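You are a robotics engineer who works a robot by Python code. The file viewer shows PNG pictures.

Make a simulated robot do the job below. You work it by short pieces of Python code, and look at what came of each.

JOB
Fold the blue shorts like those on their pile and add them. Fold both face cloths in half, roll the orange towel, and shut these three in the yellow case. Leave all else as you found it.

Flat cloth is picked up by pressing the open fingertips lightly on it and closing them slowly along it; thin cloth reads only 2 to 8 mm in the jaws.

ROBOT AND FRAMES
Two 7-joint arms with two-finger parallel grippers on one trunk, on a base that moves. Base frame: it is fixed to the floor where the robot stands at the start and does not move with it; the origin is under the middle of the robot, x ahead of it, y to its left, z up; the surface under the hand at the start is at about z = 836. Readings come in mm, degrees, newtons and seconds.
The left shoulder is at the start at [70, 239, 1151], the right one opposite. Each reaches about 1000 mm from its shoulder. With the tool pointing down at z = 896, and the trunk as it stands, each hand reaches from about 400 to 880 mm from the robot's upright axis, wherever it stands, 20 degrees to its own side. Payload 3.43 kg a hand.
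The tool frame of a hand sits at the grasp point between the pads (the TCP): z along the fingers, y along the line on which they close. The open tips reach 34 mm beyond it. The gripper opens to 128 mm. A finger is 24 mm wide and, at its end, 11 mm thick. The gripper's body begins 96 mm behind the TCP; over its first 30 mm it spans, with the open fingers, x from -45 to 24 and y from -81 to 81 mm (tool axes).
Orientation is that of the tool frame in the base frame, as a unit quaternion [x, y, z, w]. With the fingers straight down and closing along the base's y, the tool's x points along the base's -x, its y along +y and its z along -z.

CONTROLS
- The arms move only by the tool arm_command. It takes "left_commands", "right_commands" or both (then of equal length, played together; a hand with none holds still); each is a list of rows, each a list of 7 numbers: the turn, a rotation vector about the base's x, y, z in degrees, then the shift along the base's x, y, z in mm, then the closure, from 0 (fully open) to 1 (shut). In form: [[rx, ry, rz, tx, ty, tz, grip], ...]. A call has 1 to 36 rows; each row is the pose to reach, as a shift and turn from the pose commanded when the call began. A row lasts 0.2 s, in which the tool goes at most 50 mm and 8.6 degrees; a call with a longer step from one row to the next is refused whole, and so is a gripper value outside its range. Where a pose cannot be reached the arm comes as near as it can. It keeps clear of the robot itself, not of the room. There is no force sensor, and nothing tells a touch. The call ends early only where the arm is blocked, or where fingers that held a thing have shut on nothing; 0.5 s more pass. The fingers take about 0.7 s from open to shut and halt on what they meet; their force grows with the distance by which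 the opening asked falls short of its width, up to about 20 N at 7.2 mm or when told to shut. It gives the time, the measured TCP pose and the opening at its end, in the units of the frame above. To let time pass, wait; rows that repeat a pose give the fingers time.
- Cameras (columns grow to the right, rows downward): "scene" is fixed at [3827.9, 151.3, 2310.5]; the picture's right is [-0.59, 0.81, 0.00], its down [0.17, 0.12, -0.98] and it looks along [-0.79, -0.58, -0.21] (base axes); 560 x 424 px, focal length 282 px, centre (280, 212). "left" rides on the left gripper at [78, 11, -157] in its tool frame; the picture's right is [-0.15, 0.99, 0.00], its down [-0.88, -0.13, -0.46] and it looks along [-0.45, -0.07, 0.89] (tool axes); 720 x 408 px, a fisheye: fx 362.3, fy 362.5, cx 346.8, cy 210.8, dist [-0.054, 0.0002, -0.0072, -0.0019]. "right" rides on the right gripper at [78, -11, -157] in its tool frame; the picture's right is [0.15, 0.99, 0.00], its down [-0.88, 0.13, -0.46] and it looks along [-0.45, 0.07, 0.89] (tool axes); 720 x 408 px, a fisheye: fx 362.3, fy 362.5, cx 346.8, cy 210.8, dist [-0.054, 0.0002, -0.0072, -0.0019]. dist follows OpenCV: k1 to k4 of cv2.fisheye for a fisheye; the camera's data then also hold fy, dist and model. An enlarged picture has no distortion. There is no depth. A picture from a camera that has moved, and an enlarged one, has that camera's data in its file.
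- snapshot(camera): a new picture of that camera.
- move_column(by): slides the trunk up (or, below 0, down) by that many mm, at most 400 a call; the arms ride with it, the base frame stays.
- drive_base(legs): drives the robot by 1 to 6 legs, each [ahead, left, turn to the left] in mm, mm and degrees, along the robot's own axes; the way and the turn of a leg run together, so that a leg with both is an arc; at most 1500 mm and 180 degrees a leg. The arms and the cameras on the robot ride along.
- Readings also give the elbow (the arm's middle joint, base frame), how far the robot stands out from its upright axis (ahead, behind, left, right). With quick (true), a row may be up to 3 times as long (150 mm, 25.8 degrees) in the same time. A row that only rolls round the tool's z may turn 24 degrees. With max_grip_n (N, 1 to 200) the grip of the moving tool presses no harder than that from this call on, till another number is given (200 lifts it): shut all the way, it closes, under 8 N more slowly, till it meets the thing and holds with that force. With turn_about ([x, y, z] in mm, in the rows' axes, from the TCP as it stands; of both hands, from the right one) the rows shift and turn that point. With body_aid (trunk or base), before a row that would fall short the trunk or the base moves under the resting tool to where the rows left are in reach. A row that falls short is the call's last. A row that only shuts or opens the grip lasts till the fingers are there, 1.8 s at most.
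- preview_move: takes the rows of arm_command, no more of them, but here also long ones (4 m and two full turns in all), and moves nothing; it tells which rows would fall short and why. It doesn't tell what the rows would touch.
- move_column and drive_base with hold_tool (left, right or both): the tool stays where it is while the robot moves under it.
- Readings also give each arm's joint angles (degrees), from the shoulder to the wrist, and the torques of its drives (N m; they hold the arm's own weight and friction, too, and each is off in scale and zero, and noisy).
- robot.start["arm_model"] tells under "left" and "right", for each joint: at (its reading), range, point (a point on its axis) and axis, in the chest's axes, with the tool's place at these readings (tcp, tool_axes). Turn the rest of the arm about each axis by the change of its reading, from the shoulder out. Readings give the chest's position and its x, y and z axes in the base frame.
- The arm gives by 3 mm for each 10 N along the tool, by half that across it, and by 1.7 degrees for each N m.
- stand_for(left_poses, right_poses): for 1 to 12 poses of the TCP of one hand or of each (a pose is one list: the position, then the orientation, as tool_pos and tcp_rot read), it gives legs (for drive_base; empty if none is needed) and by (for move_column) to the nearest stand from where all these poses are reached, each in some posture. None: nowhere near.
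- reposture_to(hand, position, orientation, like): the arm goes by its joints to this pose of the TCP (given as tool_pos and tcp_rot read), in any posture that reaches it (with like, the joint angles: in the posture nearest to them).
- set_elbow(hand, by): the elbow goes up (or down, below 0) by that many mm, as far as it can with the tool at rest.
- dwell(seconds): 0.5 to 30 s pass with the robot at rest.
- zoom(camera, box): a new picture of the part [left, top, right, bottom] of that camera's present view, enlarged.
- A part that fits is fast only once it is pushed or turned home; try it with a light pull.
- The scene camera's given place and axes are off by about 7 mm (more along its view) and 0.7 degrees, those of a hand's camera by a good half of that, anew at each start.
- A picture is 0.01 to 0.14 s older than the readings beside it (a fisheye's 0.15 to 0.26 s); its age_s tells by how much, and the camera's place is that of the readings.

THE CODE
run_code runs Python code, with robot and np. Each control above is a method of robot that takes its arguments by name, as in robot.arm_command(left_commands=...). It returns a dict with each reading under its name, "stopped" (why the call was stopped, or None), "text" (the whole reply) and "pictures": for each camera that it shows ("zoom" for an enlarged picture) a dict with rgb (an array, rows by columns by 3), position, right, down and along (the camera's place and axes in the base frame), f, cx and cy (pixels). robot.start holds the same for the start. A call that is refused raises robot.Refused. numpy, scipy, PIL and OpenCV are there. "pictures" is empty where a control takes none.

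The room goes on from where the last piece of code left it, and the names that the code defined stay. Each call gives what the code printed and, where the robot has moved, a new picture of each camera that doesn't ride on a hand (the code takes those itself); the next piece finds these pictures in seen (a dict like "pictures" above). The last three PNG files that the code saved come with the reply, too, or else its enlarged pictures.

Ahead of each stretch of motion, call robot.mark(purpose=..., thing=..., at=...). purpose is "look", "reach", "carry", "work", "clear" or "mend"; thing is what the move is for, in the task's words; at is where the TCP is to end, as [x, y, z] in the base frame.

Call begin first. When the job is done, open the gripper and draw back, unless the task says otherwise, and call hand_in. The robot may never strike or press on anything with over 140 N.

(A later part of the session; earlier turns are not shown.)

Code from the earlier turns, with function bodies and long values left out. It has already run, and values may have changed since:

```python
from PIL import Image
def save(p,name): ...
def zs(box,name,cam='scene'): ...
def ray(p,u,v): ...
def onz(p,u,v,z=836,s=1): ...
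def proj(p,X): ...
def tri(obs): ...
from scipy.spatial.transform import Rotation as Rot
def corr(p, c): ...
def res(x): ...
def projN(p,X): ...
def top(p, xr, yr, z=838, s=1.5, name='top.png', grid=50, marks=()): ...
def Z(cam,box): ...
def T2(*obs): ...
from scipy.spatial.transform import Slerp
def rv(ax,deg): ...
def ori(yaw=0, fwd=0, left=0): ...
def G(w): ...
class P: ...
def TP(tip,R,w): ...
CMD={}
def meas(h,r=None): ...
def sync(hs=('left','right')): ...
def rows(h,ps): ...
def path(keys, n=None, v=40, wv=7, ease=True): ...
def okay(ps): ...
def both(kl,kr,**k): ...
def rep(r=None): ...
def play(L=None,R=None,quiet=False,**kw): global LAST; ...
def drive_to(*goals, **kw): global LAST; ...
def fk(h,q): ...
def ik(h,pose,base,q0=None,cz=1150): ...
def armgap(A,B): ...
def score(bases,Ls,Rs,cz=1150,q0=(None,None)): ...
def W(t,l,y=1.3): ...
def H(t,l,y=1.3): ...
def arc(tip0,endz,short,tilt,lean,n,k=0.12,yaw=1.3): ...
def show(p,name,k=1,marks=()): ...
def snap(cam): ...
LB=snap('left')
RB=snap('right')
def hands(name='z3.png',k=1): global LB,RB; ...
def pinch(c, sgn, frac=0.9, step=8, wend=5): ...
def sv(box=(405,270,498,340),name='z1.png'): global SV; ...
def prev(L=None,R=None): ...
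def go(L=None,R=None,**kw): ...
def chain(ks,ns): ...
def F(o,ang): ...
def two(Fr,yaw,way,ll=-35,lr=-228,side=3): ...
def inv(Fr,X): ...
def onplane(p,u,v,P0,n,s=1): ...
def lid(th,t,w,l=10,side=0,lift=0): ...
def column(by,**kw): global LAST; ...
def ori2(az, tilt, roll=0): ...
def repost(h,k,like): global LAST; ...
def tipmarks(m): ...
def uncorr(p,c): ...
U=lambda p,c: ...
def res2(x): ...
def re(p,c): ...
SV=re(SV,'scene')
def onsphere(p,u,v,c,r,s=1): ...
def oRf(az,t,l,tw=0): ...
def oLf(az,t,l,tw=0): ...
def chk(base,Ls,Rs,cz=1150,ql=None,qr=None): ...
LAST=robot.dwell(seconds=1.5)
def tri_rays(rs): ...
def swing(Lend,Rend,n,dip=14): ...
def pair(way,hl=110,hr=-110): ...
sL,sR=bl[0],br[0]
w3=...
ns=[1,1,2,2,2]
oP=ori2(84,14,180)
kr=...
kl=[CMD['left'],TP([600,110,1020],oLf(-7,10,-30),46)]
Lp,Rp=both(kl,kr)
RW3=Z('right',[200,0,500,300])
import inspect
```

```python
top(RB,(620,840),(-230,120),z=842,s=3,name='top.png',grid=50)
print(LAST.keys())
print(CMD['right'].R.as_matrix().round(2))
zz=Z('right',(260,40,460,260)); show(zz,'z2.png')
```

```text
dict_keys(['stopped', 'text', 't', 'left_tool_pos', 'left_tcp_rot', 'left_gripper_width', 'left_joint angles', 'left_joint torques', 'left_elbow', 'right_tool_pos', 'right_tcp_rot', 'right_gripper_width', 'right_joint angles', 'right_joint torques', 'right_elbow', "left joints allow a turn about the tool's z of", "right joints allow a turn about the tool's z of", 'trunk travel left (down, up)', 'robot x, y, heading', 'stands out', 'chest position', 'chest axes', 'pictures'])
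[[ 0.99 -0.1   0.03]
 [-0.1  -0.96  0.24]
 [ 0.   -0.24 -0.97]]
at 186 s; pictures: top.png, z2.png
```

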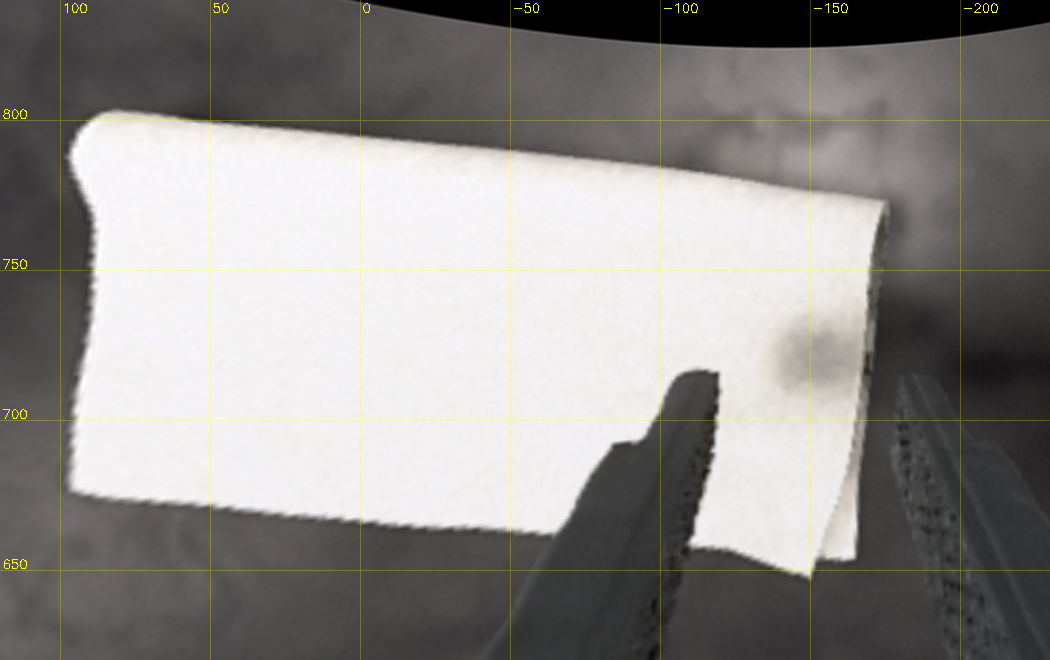

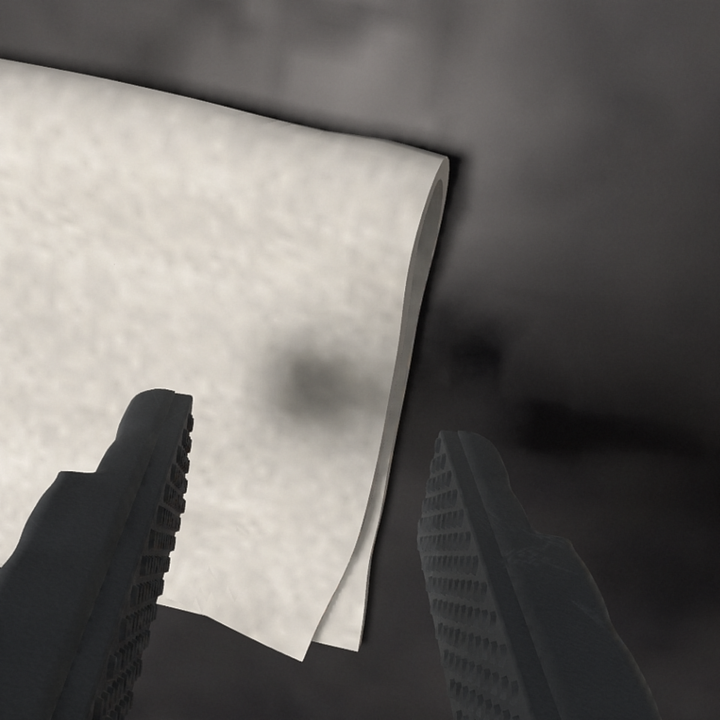

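```python
print(LAST['stands out']); print(LAST['text'][-1200:])
print(robot.start['text'][-1500:])
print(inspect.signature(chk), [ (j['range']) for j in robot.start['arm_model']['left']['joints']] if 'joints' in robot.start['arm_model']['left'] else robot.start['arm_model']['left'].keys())
sv((250,200,450,351),'z1.png')
```

```text
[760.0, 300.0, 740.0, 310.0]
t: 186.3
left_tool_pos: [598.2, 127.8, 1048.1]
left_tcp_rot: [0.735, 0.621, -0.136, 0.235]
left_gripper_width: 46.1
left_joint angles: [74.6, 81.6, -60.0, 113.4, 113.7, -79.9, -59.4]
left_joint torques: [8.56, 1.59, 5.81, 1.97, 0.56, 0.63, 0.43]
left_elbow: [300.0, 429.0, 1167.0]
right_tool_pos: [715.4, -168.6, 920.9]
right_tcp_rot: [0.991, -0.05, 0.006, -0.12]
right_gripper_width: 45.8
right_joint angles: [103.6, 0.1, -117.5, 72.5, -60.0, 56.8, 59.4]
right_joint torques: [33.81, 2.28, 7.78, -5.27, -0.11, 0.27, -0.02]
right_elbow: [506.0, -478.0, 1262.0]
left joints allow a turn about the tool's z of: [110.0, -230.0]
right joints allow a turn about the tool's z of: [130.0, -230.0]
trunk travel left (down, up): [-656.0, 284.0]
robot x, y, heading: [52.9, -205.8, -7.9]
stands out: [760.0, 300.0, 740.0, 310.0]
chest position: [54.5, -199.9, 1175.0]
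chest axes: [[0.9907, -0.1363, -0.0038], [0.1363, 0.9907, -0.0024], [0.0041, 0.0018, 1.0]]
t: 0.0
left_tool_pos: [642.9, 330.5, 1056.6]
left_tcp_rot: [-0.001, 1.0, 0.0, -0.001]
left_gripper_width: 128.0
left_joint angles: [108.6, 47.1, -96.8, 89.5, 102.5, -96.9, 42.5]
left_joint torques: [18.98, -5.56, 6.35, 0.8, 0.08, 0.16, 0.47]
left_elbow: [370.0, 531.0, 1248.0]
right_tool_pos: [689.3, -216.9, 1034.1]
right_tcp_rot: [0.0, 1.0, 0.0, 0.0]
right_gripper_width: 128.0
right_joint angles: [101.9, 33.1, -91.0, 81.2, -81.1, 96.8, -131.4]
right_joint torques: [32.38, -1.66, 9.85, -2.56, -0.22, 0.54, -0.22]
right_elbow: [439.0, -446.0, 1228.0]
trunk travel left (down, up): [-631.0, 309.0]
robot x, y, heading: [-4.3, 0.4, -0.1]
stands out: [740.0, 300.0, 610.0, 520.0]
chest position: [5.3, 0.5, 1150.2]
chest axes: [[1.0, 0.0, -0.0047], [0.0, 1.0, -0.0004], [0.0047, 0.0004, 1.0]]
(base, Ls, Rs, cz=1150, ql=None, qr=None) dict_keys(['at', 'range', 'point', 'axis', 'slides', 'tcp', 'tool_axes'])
at 186 s; pictures: z1.png
```

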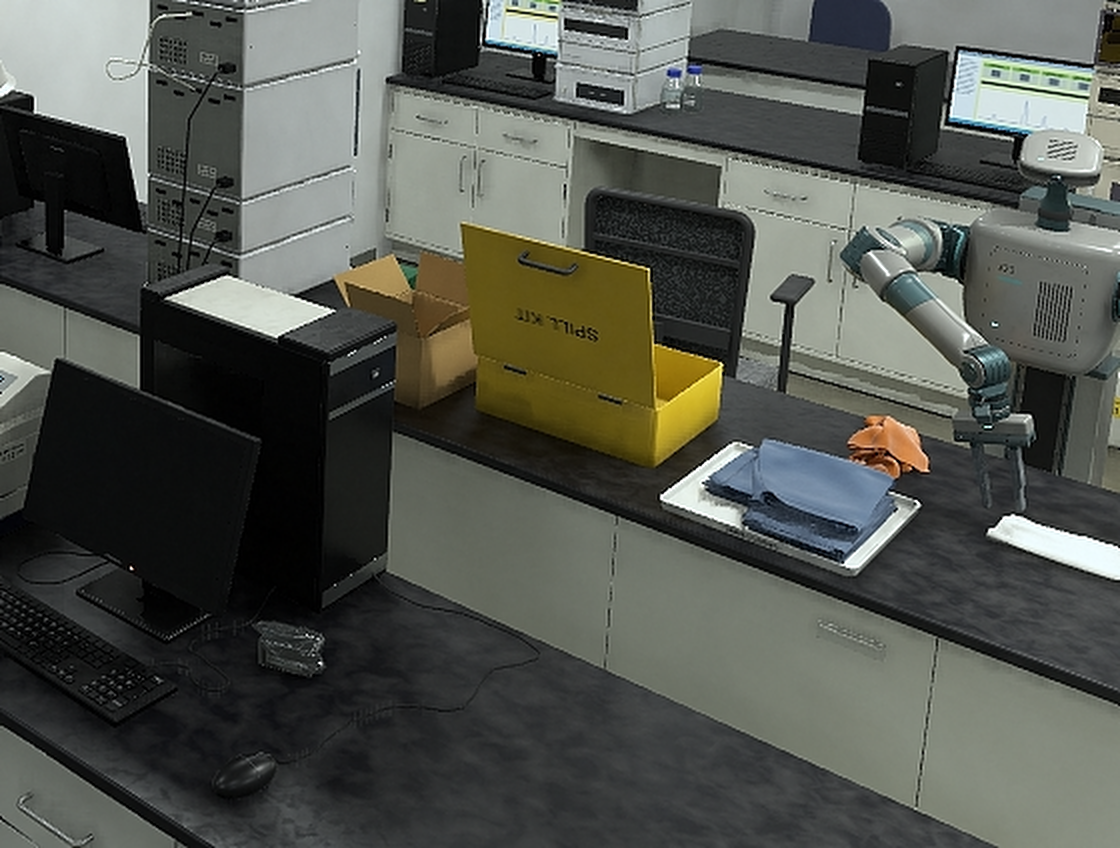

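```python
top(LB,(620,840),(-230,120),z=843,s=3,name='top.png',grid=50)
Fc=F((678,-953),-5.5)
oPR=ori2(84,11,180); oPL=ori2(-96,11,0)
b0=tuple(LAST['robot x, y, heading'])
chk(b0,[TP((735,76,890),oPL,46),TP((735,72,841),oPL,46)],[TP((717,-151,841),oPR,46),TP((717,-151,841),oPR,46)],cz=1175)
for b in [(3,-640,-20),(3,-640,-28),(3,-640,-35)]:
    print(b)
    Ls=[TP(Fc(-70,75,1050),ori2(-95.5,18,0),8),TP(Fc(-70,95,850),ori2(-95.5,3,0),8)]
    Rs=[TP(Fc(-70,-75,1050),ori2(84.5,18,180),8),TP(Fc(-70,-95,850),ori2(84.5,3,180),8)]
    chk(b,Ls,Rs,cz=1175)
```

```text
L 0 [77, 56, -73, 90, 92, -90, -145] R 0 [100, -5, -120, 69, -62, 56, 61] gap 314
L 0 [73, 55, -74, 89, 89, -85, -146] R 0 [100, -5, -120, 69, -62, 56, 61] gap 306
(3, -640, -20)
L 0 [93, 21, -75, 88, 95, -89, -97] R 0 [112, 30, -110, 74, -53, 80, 24] gap 283
L 0 [83, 16, -88, 85, 84, -87, -97] R 0 [102, 25, -121, 80, -71, 65, 32] gap 212
(3, -640, -28)
L 0 [92, 32, -73, 96, 95, -90, -92] R 0 [109, 18, -107, 64, -52, 82, 19] gap 283
L 0 [81, 27, -85, 93, 82, -88, -92] R 0 [99, 14, -119, 70, -68, 68, 27] gap 212
(3, -640, -35)
L 0 [91, 41, -70, 102, 95, -92, -89] R 0 [107, 6, -105, 53, -51, 86, 14] gap 283
L 0 [79, 37, -83, 100, 82, -89, -89] R 0 [97, 3, -117, 60, -66, 70, 21] gap 212
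at 186 s; pictures: top.png
```

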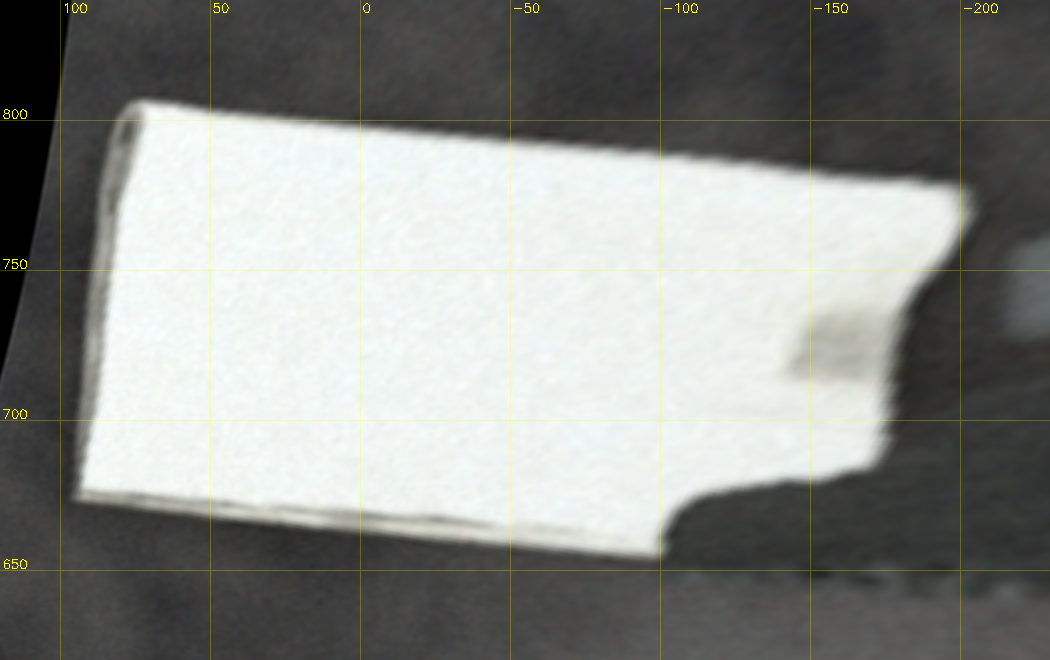

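```python
robot.mark(purpose='reach',thing='folded white face cloth',at=[738,76,915])
Lk=[CMD['left'],TP((738,78,884),oPL,46)]
Rk=[CMD['right'],TP((715,-156,878),oPR,46)]
Lp,Rp=both(Lk,Rk,v=30)
print(len(Lp))
go(Lp,Rp)
hands()
top(LB,(640,830),(-30,140),z=841,s=3,name='top.png',grid=50)
sv((420,268,480,313))
```

```text
13
t 190.0 stopped None base [52.9, -205.8, -7.9]
  left tip [739.2  77.8 883.3] err [ 1.2 -0.2 -0.7] 0.2 w 46.1 q [75, 54, -70, 88, 90, -91, -146] elb [462.1, 317.0, 1115.0]
  right tip [ 715.2 -156.9  876.6] err [ 0.2 -0.9 -1.4] 0.2 w 45.8 q [103, -2, -119, 71, -60, 58, 60] elb [508.0, -460.0, 1259.0]
at 190 s; pictures: scene, z3.png, top.png, z1.png
```

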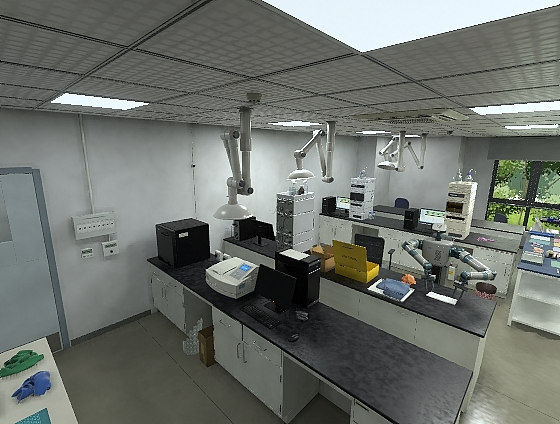

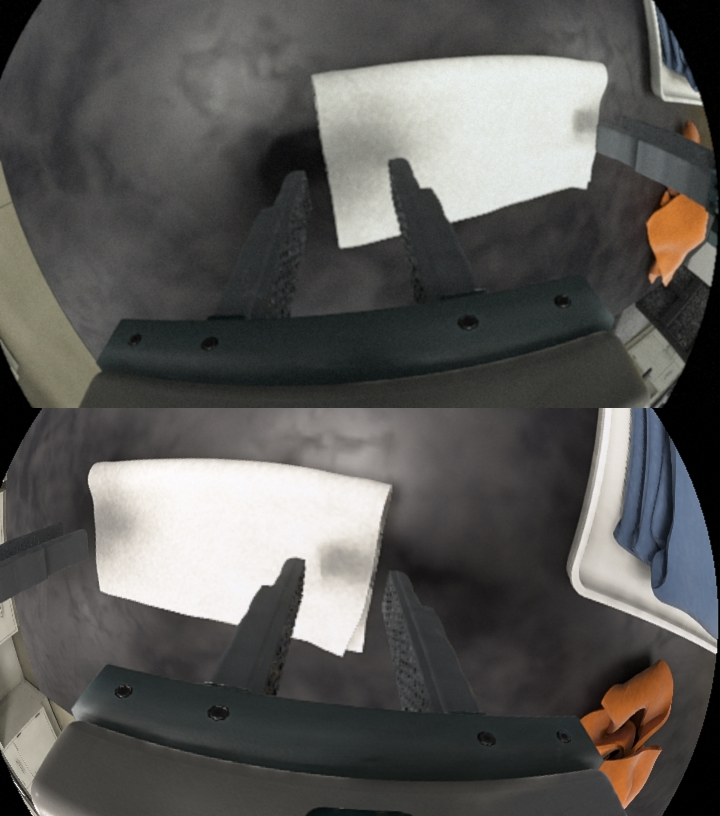

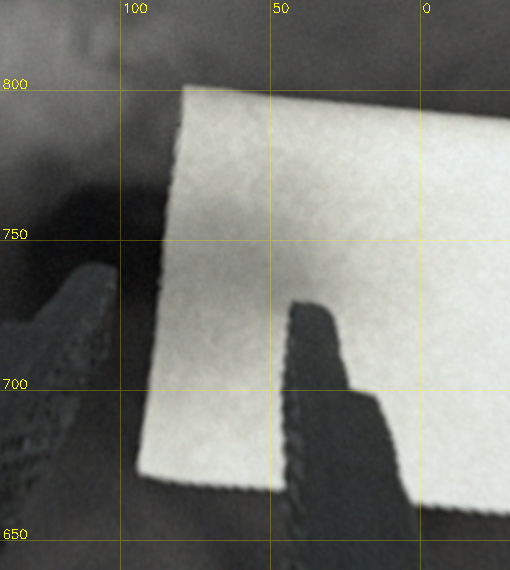

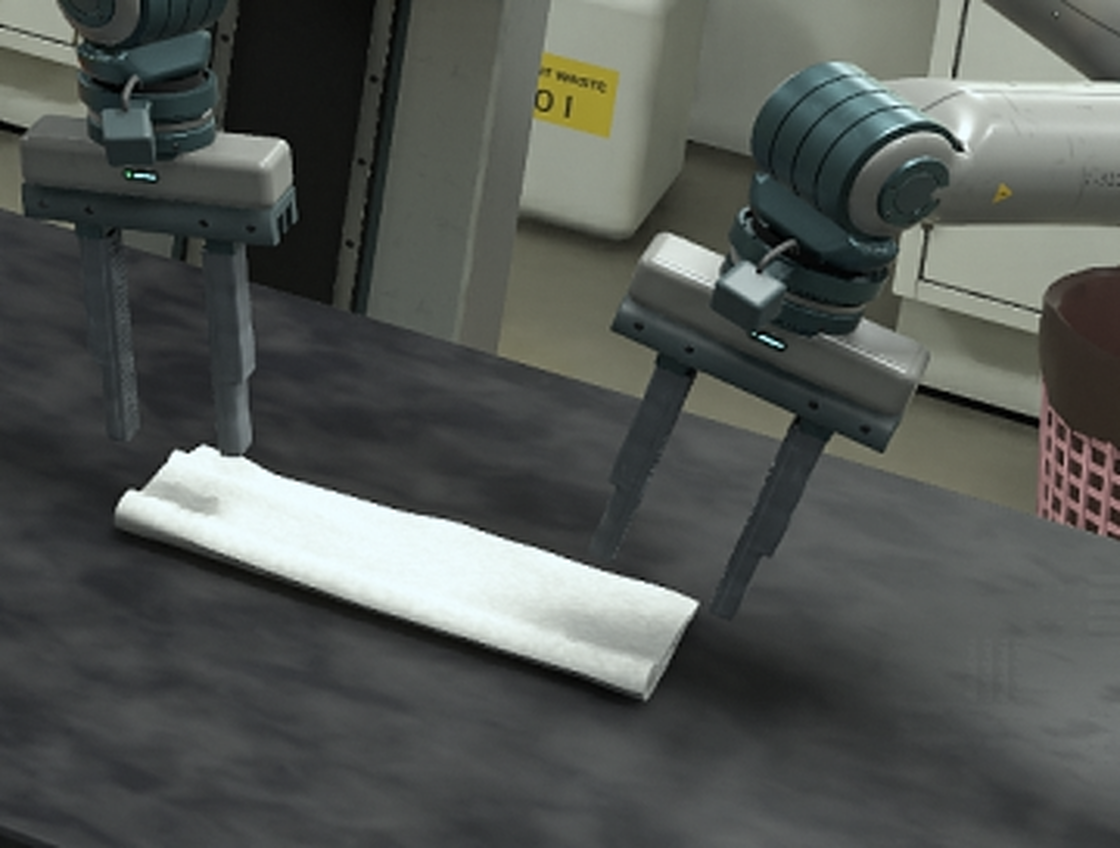

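```python
robot.mark(purpose='reach',thing='folded white face cloth',at=[733,68,874])
Lp,Rp=both([CMD['left'],TP((733,68.5,840.5),oPL,46)],[CMD['right'],TP((712,-150,841),oPR,46)],v=14)
go(Lp,Rp)
hands(); sv((420,268,480,313))
def pinch2(c,sgn,frac=0.9,step=8,wend=5,dz=-1.5):
    ps=pinch(c,sgn,frac,step,wend); n=len(ps)
    return [p.sh(np.array([0,0,dz*(i+1)/n])) for i,p in enumerate(ps)]
print(CMD['left'].R.as_matrix().round(2))
for p in pinch2(CMD['right'],-1): print(p.tip().round(1),p.w)
for p in pinch2(CMD['left'],1): print(p.tip().round(1),p.w)
```

```text
t 191.2 stopped None base [52.9, -205.7, -7.9]
  left tip [733.4  68.5 842.8] err [0.4 0.  2.3] 0.1 w 46.4 q [71, 54, -71, 89, 88, -87, -145] elb [459.0, 315.0, 1097.0]
  right tip [ 712.3 -151.3  842.6] err [ 0.3 -1.2  1.6] 0.1 w 45.8 q [101, -4, -120, 70, -62, 56, 61] elb [512.0, -452.0, 1238.0]
[[ 0.99 -0.1  -0.02]
 [-0.1  -0.98 -0.19]
 [-0.    0.19 -0.98]]
[ 712.4 -146.4  840.8] 38.0
[ 712.8 -142.8  840.5] 30.0
[ 713.1 -139.3  840.3] 22.0
[ 713.5 -135.7  840. ] 14.0
[ 713.9 -131.7  839.8] 0.0
[ 713.9 -131.7  839.5] 0.0
[732.6  64.9 840.2] 38.0
[732.2  61.3 840. ] 30.0
[731.9  57.8 839.8] 22.0
[731.5  54.2 839.5] 14.0
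[731.1  50.2 839.2] 0.0
[731.1  50.2 839. ] 0.0
at 191 s; pictures: scene, z3.png, z1.png
```

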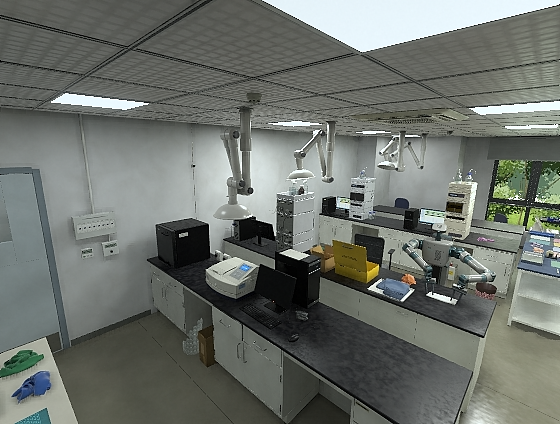

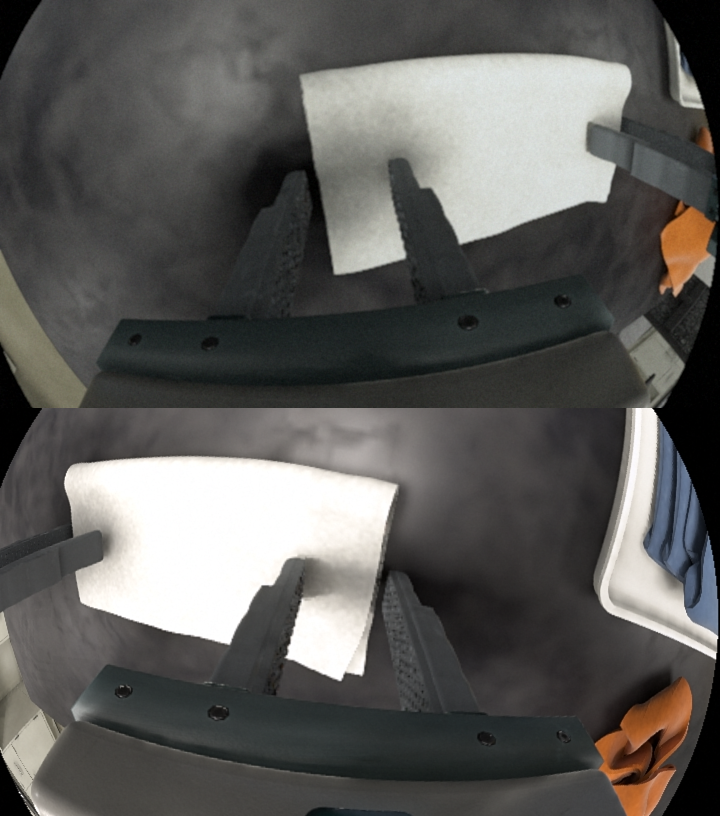

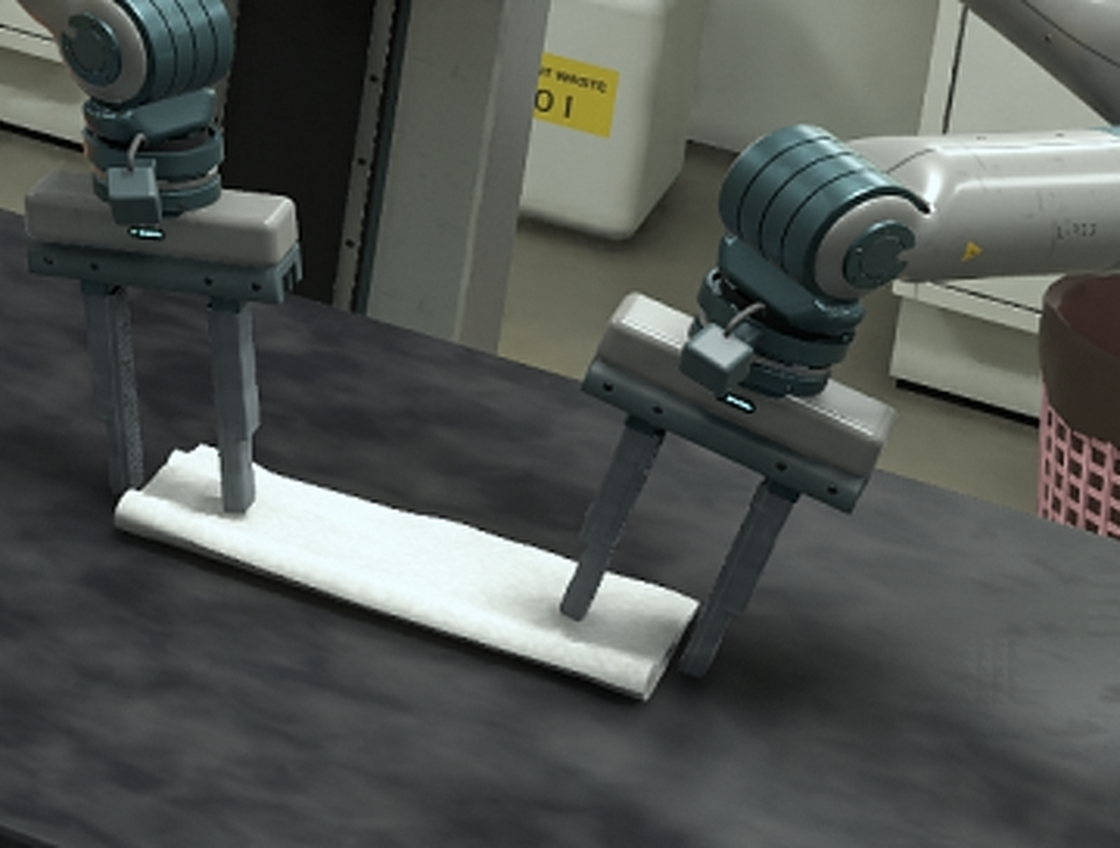

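```python
Lp=pinch2(CMD['left'],1,step=6,wend=8,dz=-1.0); Rp=pinch2(CMD['right'],-1,step=6,wend=8,dz=-1.5)
go(Lp,Rp)
hands(); sv((420,268,480,313))
zl=Z('left',(250,60,450,260)); zr=Z('right',(250,60,450,260))
Image.fromarray(np.hstack([zl['rgb'],zr['rgb']])).save('z2.png')
```

```text
t 193.0 stopped None base [52.9, -205.8, -7.9]
  left tip [731.6  50.6 842.1] err [ 0.2 -0.7  2.5] 0.4 w 9.6 q [72, 53, -72, 90, 88, -86, -143] elb [465.0, 309.0, 1097.0]
  right tip [ 714.1 -134.6  842.7] err [ 0.3 -1.6  3.2] 0.2 w 9.6 q [100, -6, -120, 67, -62, 57, 61] elb [512.0, -436.0, 1232.0]
at 193 s; pictures: scene, z3.png, z1.png, z2.png
```

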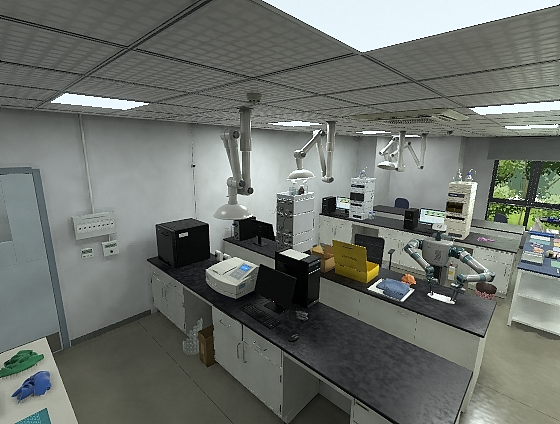

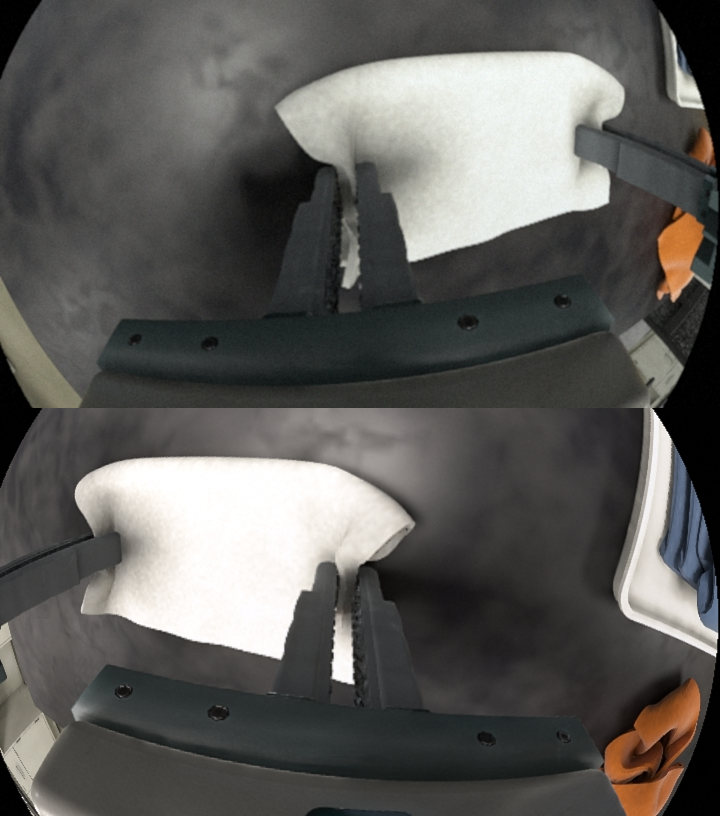

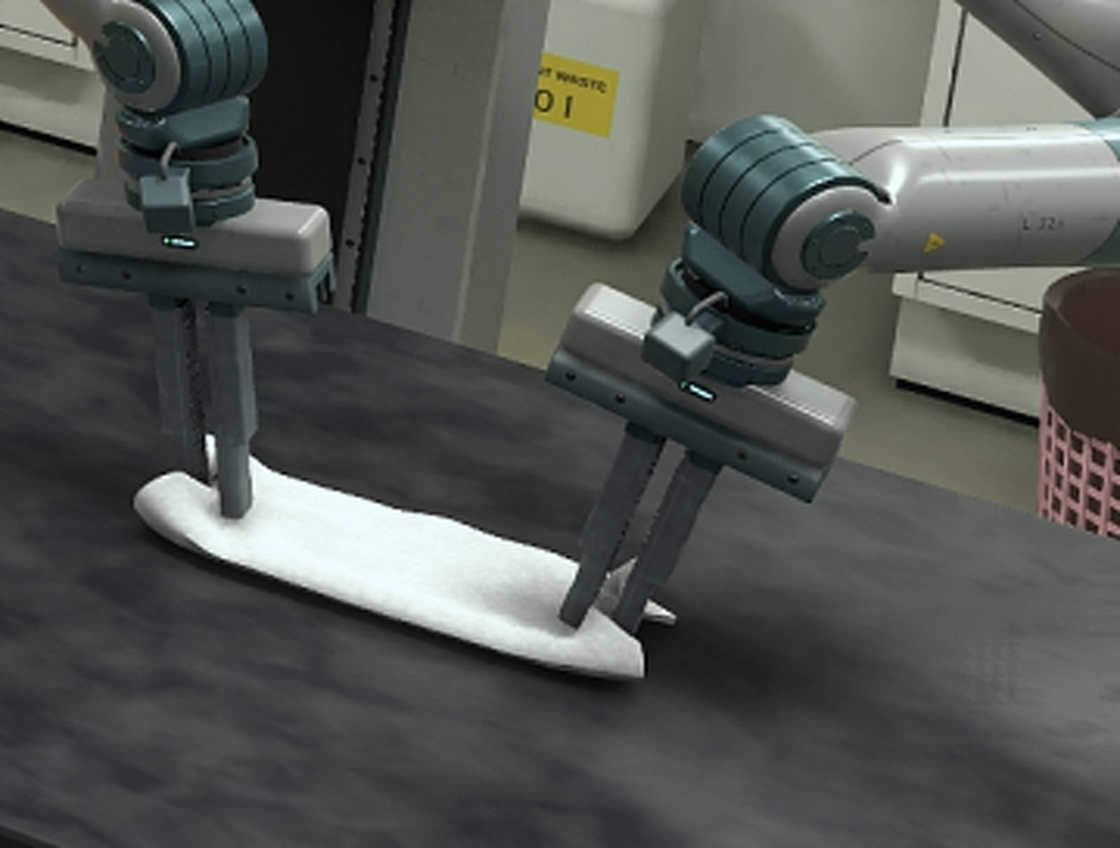

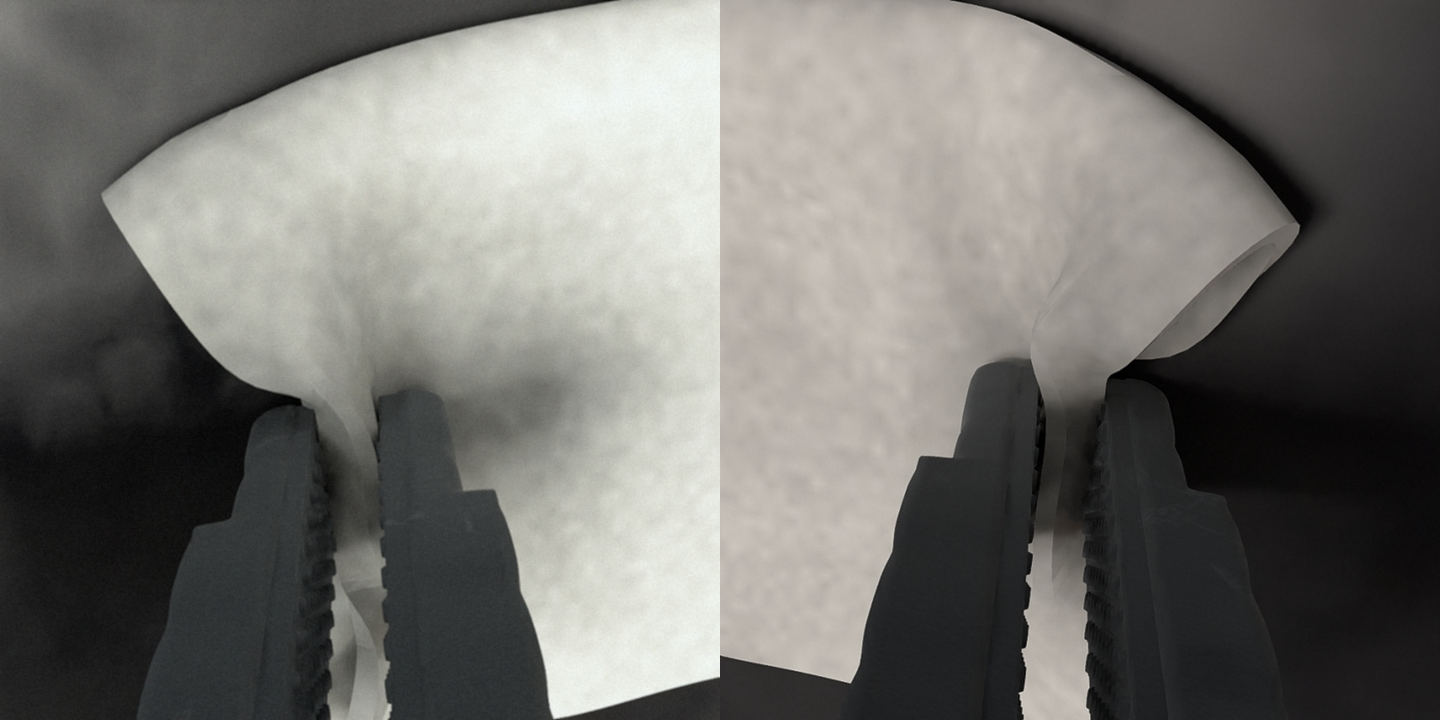

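```python
Fw=F((722.6,-41),-5.5)
print(inv(Fw,CMD['left'].tip()),inv(Fw,CMD['right'].tip()))
robot.mark(purpose='carry',thing='folded white face cloth',at=[660,-35,1070])
Lk=[CMD['left'],TP(Fw(0,84,880),ori2(-95.5,12,0),0),TP(Fw(-25,80,960),ori2(-95.5,13,0),0)]
Rk=[CMD['right'],TP(Fw(0,-84,880),ori2(84.5,12,180),0),TP(Fw(-25,-80,960),ori2(84.5,13,180),0)]
Lp,Rp=both(Lk,Rk,v=22)
go(Lp,Rp)
hands(); sv((420,262,480,307))
```

```text
[ -0.3  92.9 839.5] [  0.  -92.4 839.5]
t 195.0 stopped None base [52.8, -205.8, -7.9]
  left tip [706.   40.8 959.5] err [ 0.7 -0.1 -0.5] 0.2 w 7.7 q [80, 55, -67, 97, 95, -96, -136] elb [463.0, 319.0, 1141.0]
  right tip [ 690.8 -119.4  958.3] err [ 1.  -1.1 -1.6] 0.5 w 8.6 q [110, -3, -114, 74, -56, 61, 64] elb [495.0, -450.0, 1310.0]
at 195 s; pictures: scene, z3.png, z1.png
```

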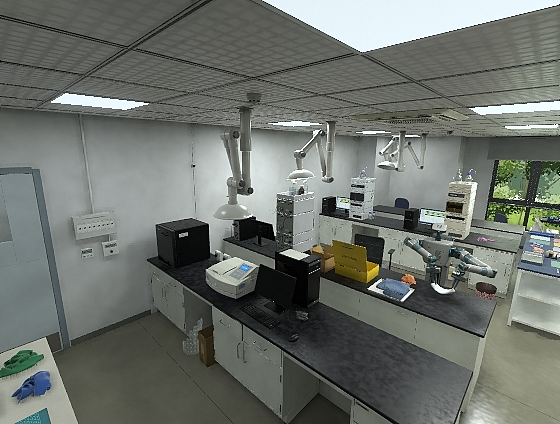

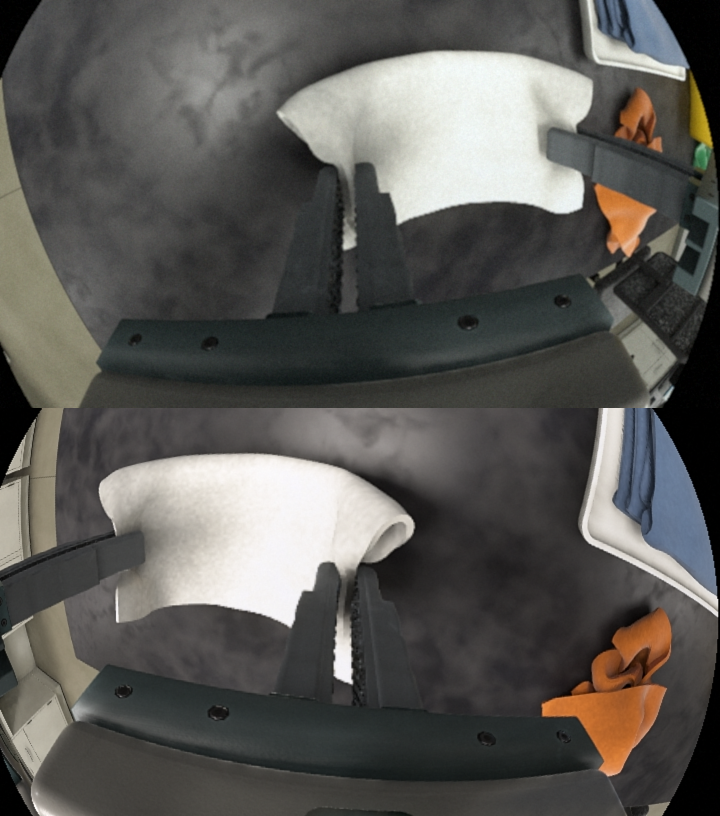

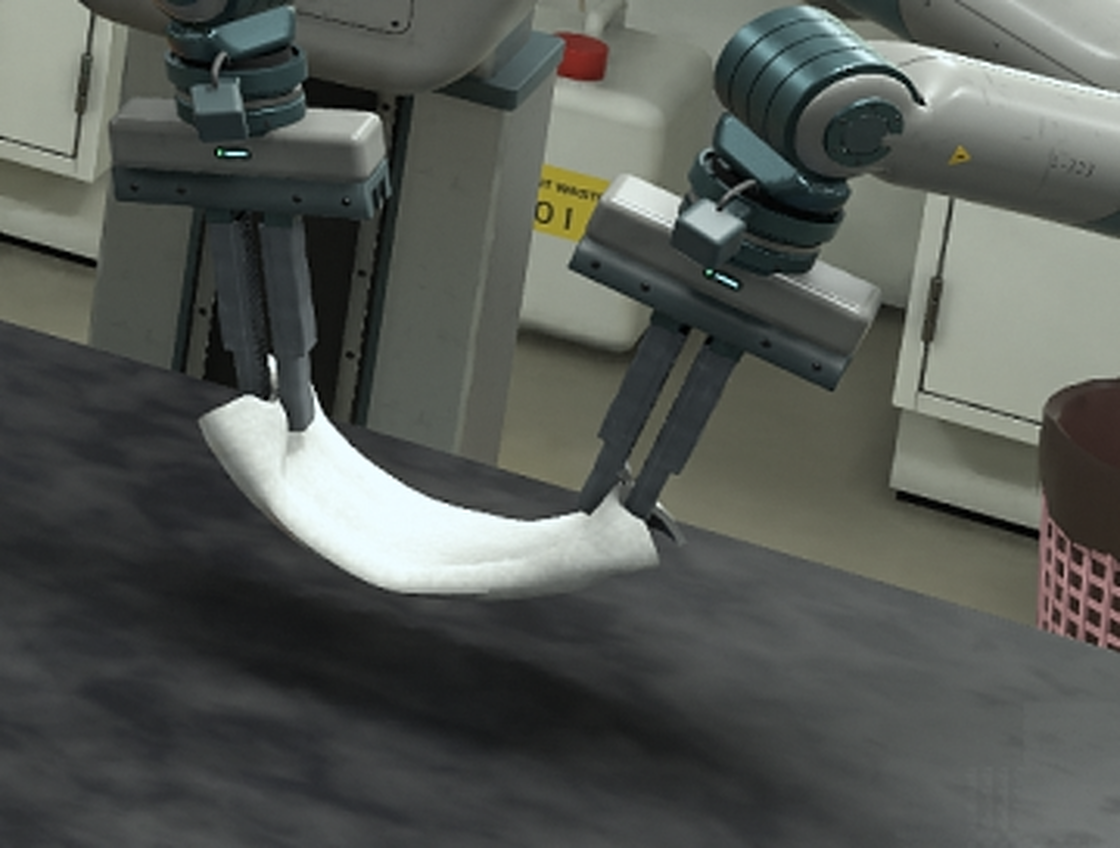

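```python
def rebase(p,bfrom,bto):
    # pose p (valid when base is at bfrom) expressed for the same trunk-relative pose with base at bto
    Rd=rv('z',bto[2]-bfrom[2]) if False else Rot.from_euler('z',bto[2]-bfrom[2],degrees=True)
    q=Rd.apply(p.p-np.array([bfrom[0],bfrom[1],0]))+np.array([bto[0],bto[1],0])
    return P(q,Rd*p.R,p.w)
SC=(-4,-640,-24)
b0=tuple(LAST['robot x, y, heading'])
Lt=TP(Fc(-65,80,1065),ori2(-95.5,13,0),0); Rt=TP(Fc(-65,-80,1065),ori2(84.5,13,180),0)
L0=rebase(Lt,SC,b0); R0=rebase(Rt,SC,b0)
print(L0.tip(),R0.tip())
Lm=TP((CMD['left'].tip()+L0.tip())/2+[0,0,20],Slerp([0,1],Rot.concatenate([CMD['left'].R,L0.R]))(0.5),0)
Rm=TP((CMD['right'].tip()+R0.tip())/2+[0,0,20],Slerp([0,1],Rot.concatenate([CMD['right'].R,R0.R]))(0.5),0)
Lp,Rp=both([CMD['left'],Lm,L0],[CMD['right'],Rm,R0],v=32)
print(len(Lp),[round(np.linalg.norm(a.tip()-b.tip())) for a,b in zip(Lp,Rp)])
print(prev(Lp,Rp))
chk(b0,[L0],[R0],cz=1175)
```

```text
[ 716.24 -250.72 1065.  ] [ 745.68 -407.99 1065.  ]
10 [160, 159, 159, 159, 158, 158, 159, 159, 160, 160]
True
L 0 [93, 23, -70, 87, 93, -98, -96] R 0 [113, 20, -111, 65, -54, 83, 21] gap 257
at 195 s; pictures: scene
```

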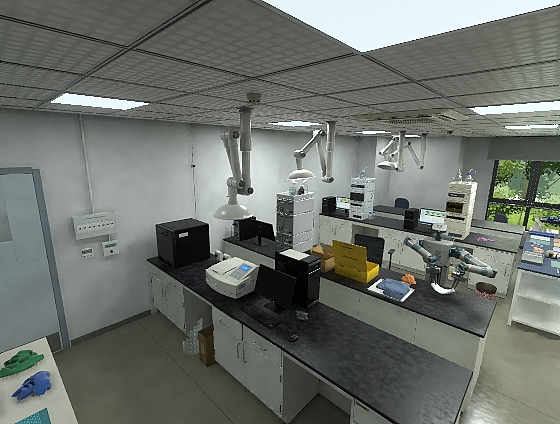

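```python
robot.mark(purpose='carry',thing='folded white face cloth',at=[606,-1026,1098])
go(Lp,Rp)
drive_to((18,-423,-16),SC)
hands(); sv((325,215,425,291))
```

```text
t 198.4 stopped None base [52.9, -205.8, -7.9]
  left tip [ 716.7 -251.5 1064.7] err [ 0.5 -0.6 -0.3] 0.3 w 7.7 q [94, 22, -71, 86, 94, -97, -97] elb [573.0, 100.0, 1211.0]
  right tip [ 746.1 -409.9 1063.5] err [ 0.6 -1.8 -1.5] 0.5 w 8.3 q [113, 20, -110, 64, -54, 85, 21] elb [451.0, -621.0, 1321.0]
legs [[10.8, -219.9, -8.1], [53.6, -211.6, -8.0]]
t 201.8 stopped None base [-2.9, -637.4, -23.8]
  left tip [ 621.  -870.1 1064. ] err [0. 0. 0.] 0.0 w 7.4 q [94, 22, -71, 86, 94, -98, -97] elb [580.0, -492.0, 1211.0]
  right tip [  605.8 -1030.9  1062.9] err [0. 0. 0.] 0.0 w 8.3 q [113, 20, -110, 64, -54, 85, 21] elb [264.0, -1151.0, 1321.0]
at 202 s; pictures: scene, z3.png, z1.png
```

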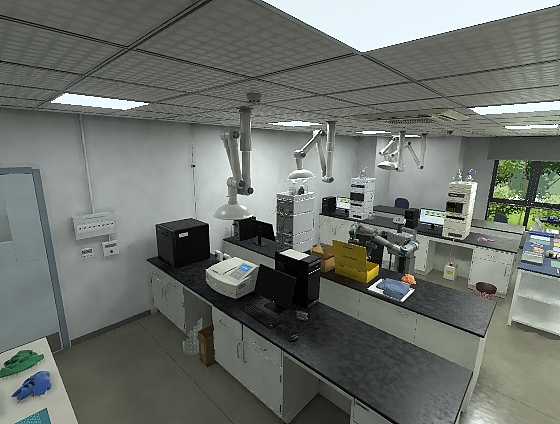

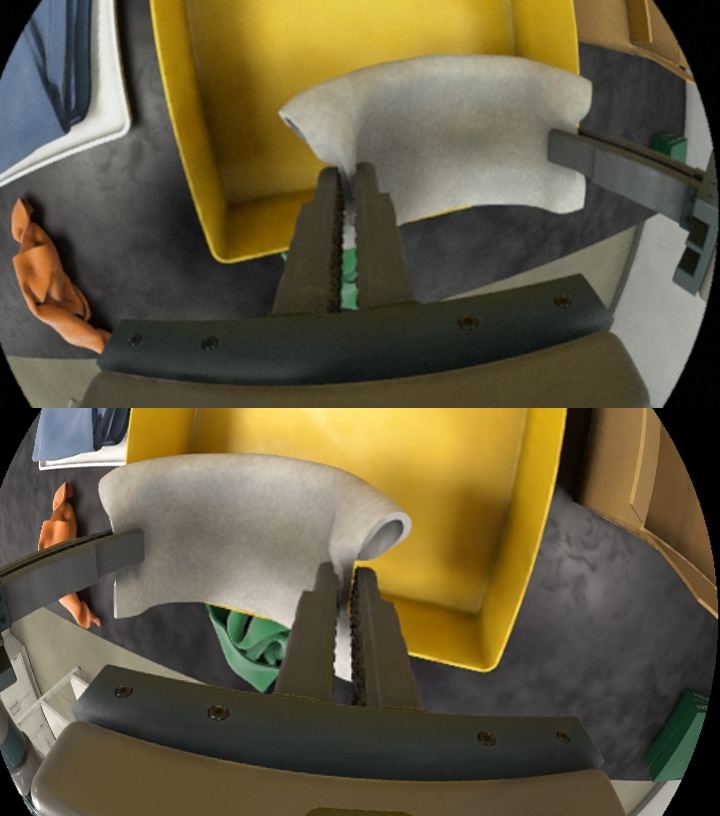

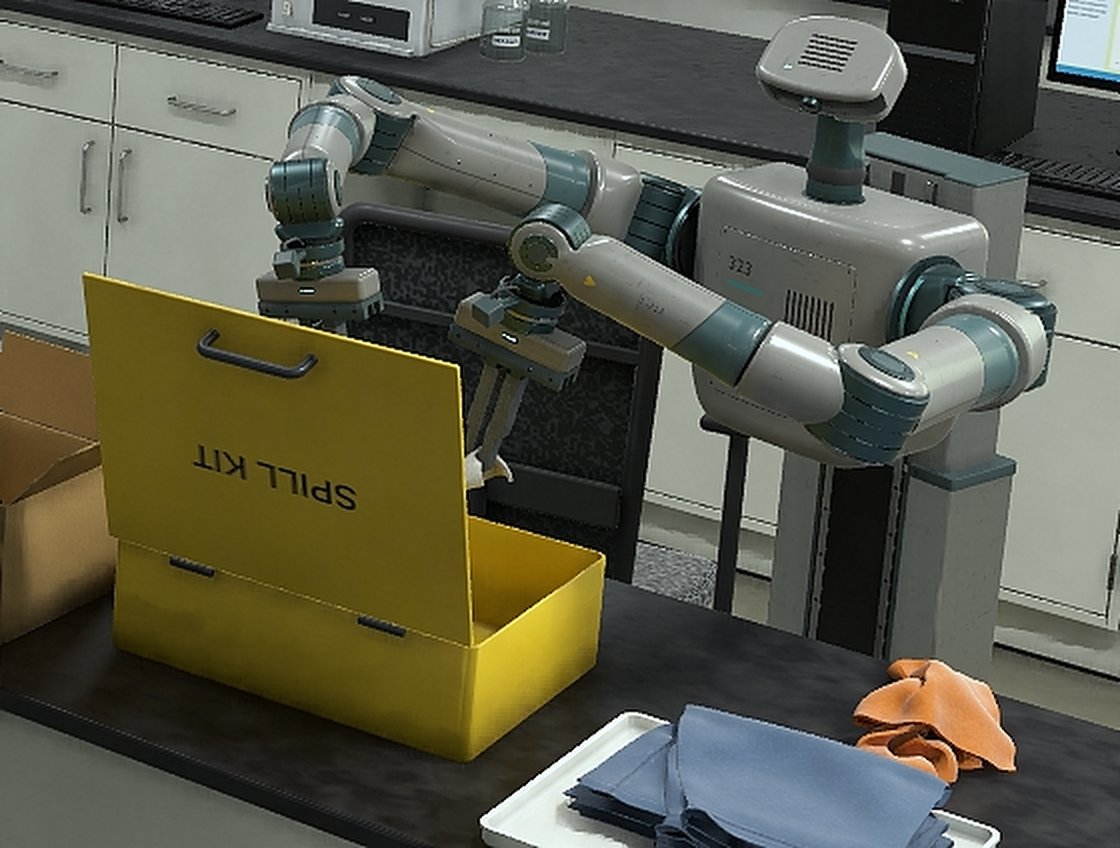

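```python
for p,u,v in [(LB,219,263),(LB,150,0),(LB,580,50),(RB,492,264),(RB,565,0),(RB,127,30),(RB,410,250)]:
    X=onz(p,u,v,968); print(X,inv(Fc,X))
for p,u,v in [(LB,228,205),(LB,190,100),(RB,480,207),(RB,530,30)]:
    X=onz(p,u,v,840); print('floor',X,inv(Fc,X))
top(RB,(300,800),(-1250,-700),z=845,s=1.6,name='top.png')
```

```text
[ 544.5 -744.9  968. ] [-152.8  194.3  968. ]
[ 787.  -766.5  968. ] [ 90.6 196.1 968. ]
[  659.1 -1176.4   968. ] [   2.6 -224.2  968. ]
[  506.5 -1152.4   968. ] [-151.6 -214.9  968. ]
[  752.  -1176.8   968. ] [  95.1 -215.7  968. ]
[ 714.6 -760.3  968. ] [ 18.  195.3 968. ]
[  508.9 -1072.8   968. ] [-156.8 -135.5  968. ]
floor [ 547.4 -745.   840. ] [-149.9  194.5  840. ]
floor [ 685.8 -745.9  840. ] [-12.1 206.9 840. ]
floor [  507.  -1154.8   840. ] [-150.9 -217.3  840. ]
floor [  732.2 -1182.8   840. ] [  76.  -223.5  840. ]
at 202 s; pictures: top.png
```

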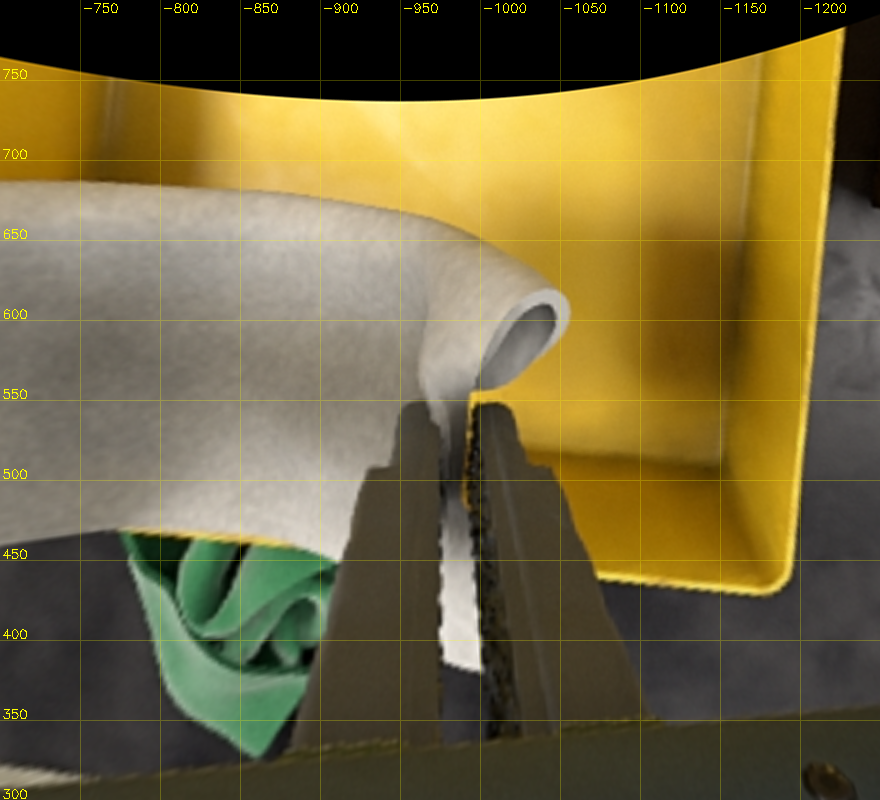

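```python
Fk=F(tuple(Fc(0,-10,0)[:2]),-5.5)
def ends(s,h,z,t,w=0,Fr=None,az=-5.5):
    Fr=Fr or Fk
    return TP(Fr(s,h,z),ori2(az-90,t,0),w),TP(Fr(s,-h,z),ori2(az+90,t,180),w)
way=[ends(-68,80,960,11),ends(-68,81,895,8),ends(-68,88,865,5),ends(-68,94,848,3)]
robot.mark(purpose='carry',thing='folded white face cloth',at=[610,-1050,882])
Lk=[CMD['left']]+[w[0] for w in way]; Rk=[CMD['right']]+[w[1] for w in way]
Lp,Rp=both(Lk,Rk,v=24)
print(len(Lp))
go(Lp,Rp)
hands(); sv((325,215,425,291))
```

```text
10
t 205.0 stopped None base [-2.9, -637.2, -23.7]
  left tip [ 618.2 -860.5  851.7] err [-0.2  2.5  3.6] 0.3 w 7.7 q [80, 20, -82, 85, 80, -91, -97] elb [574.0, -509.0, 1106.0]
  right tip [  601.  -1047.7   851.9] err [0.4 2.3 3.8] 0.3 w 8.3 q [101, 19, -120, 72, -69, 67, 27] elb [289.0, -1156.0, 1234.0]
at 205 s; pictures: scene, z3.png, z1.png
```

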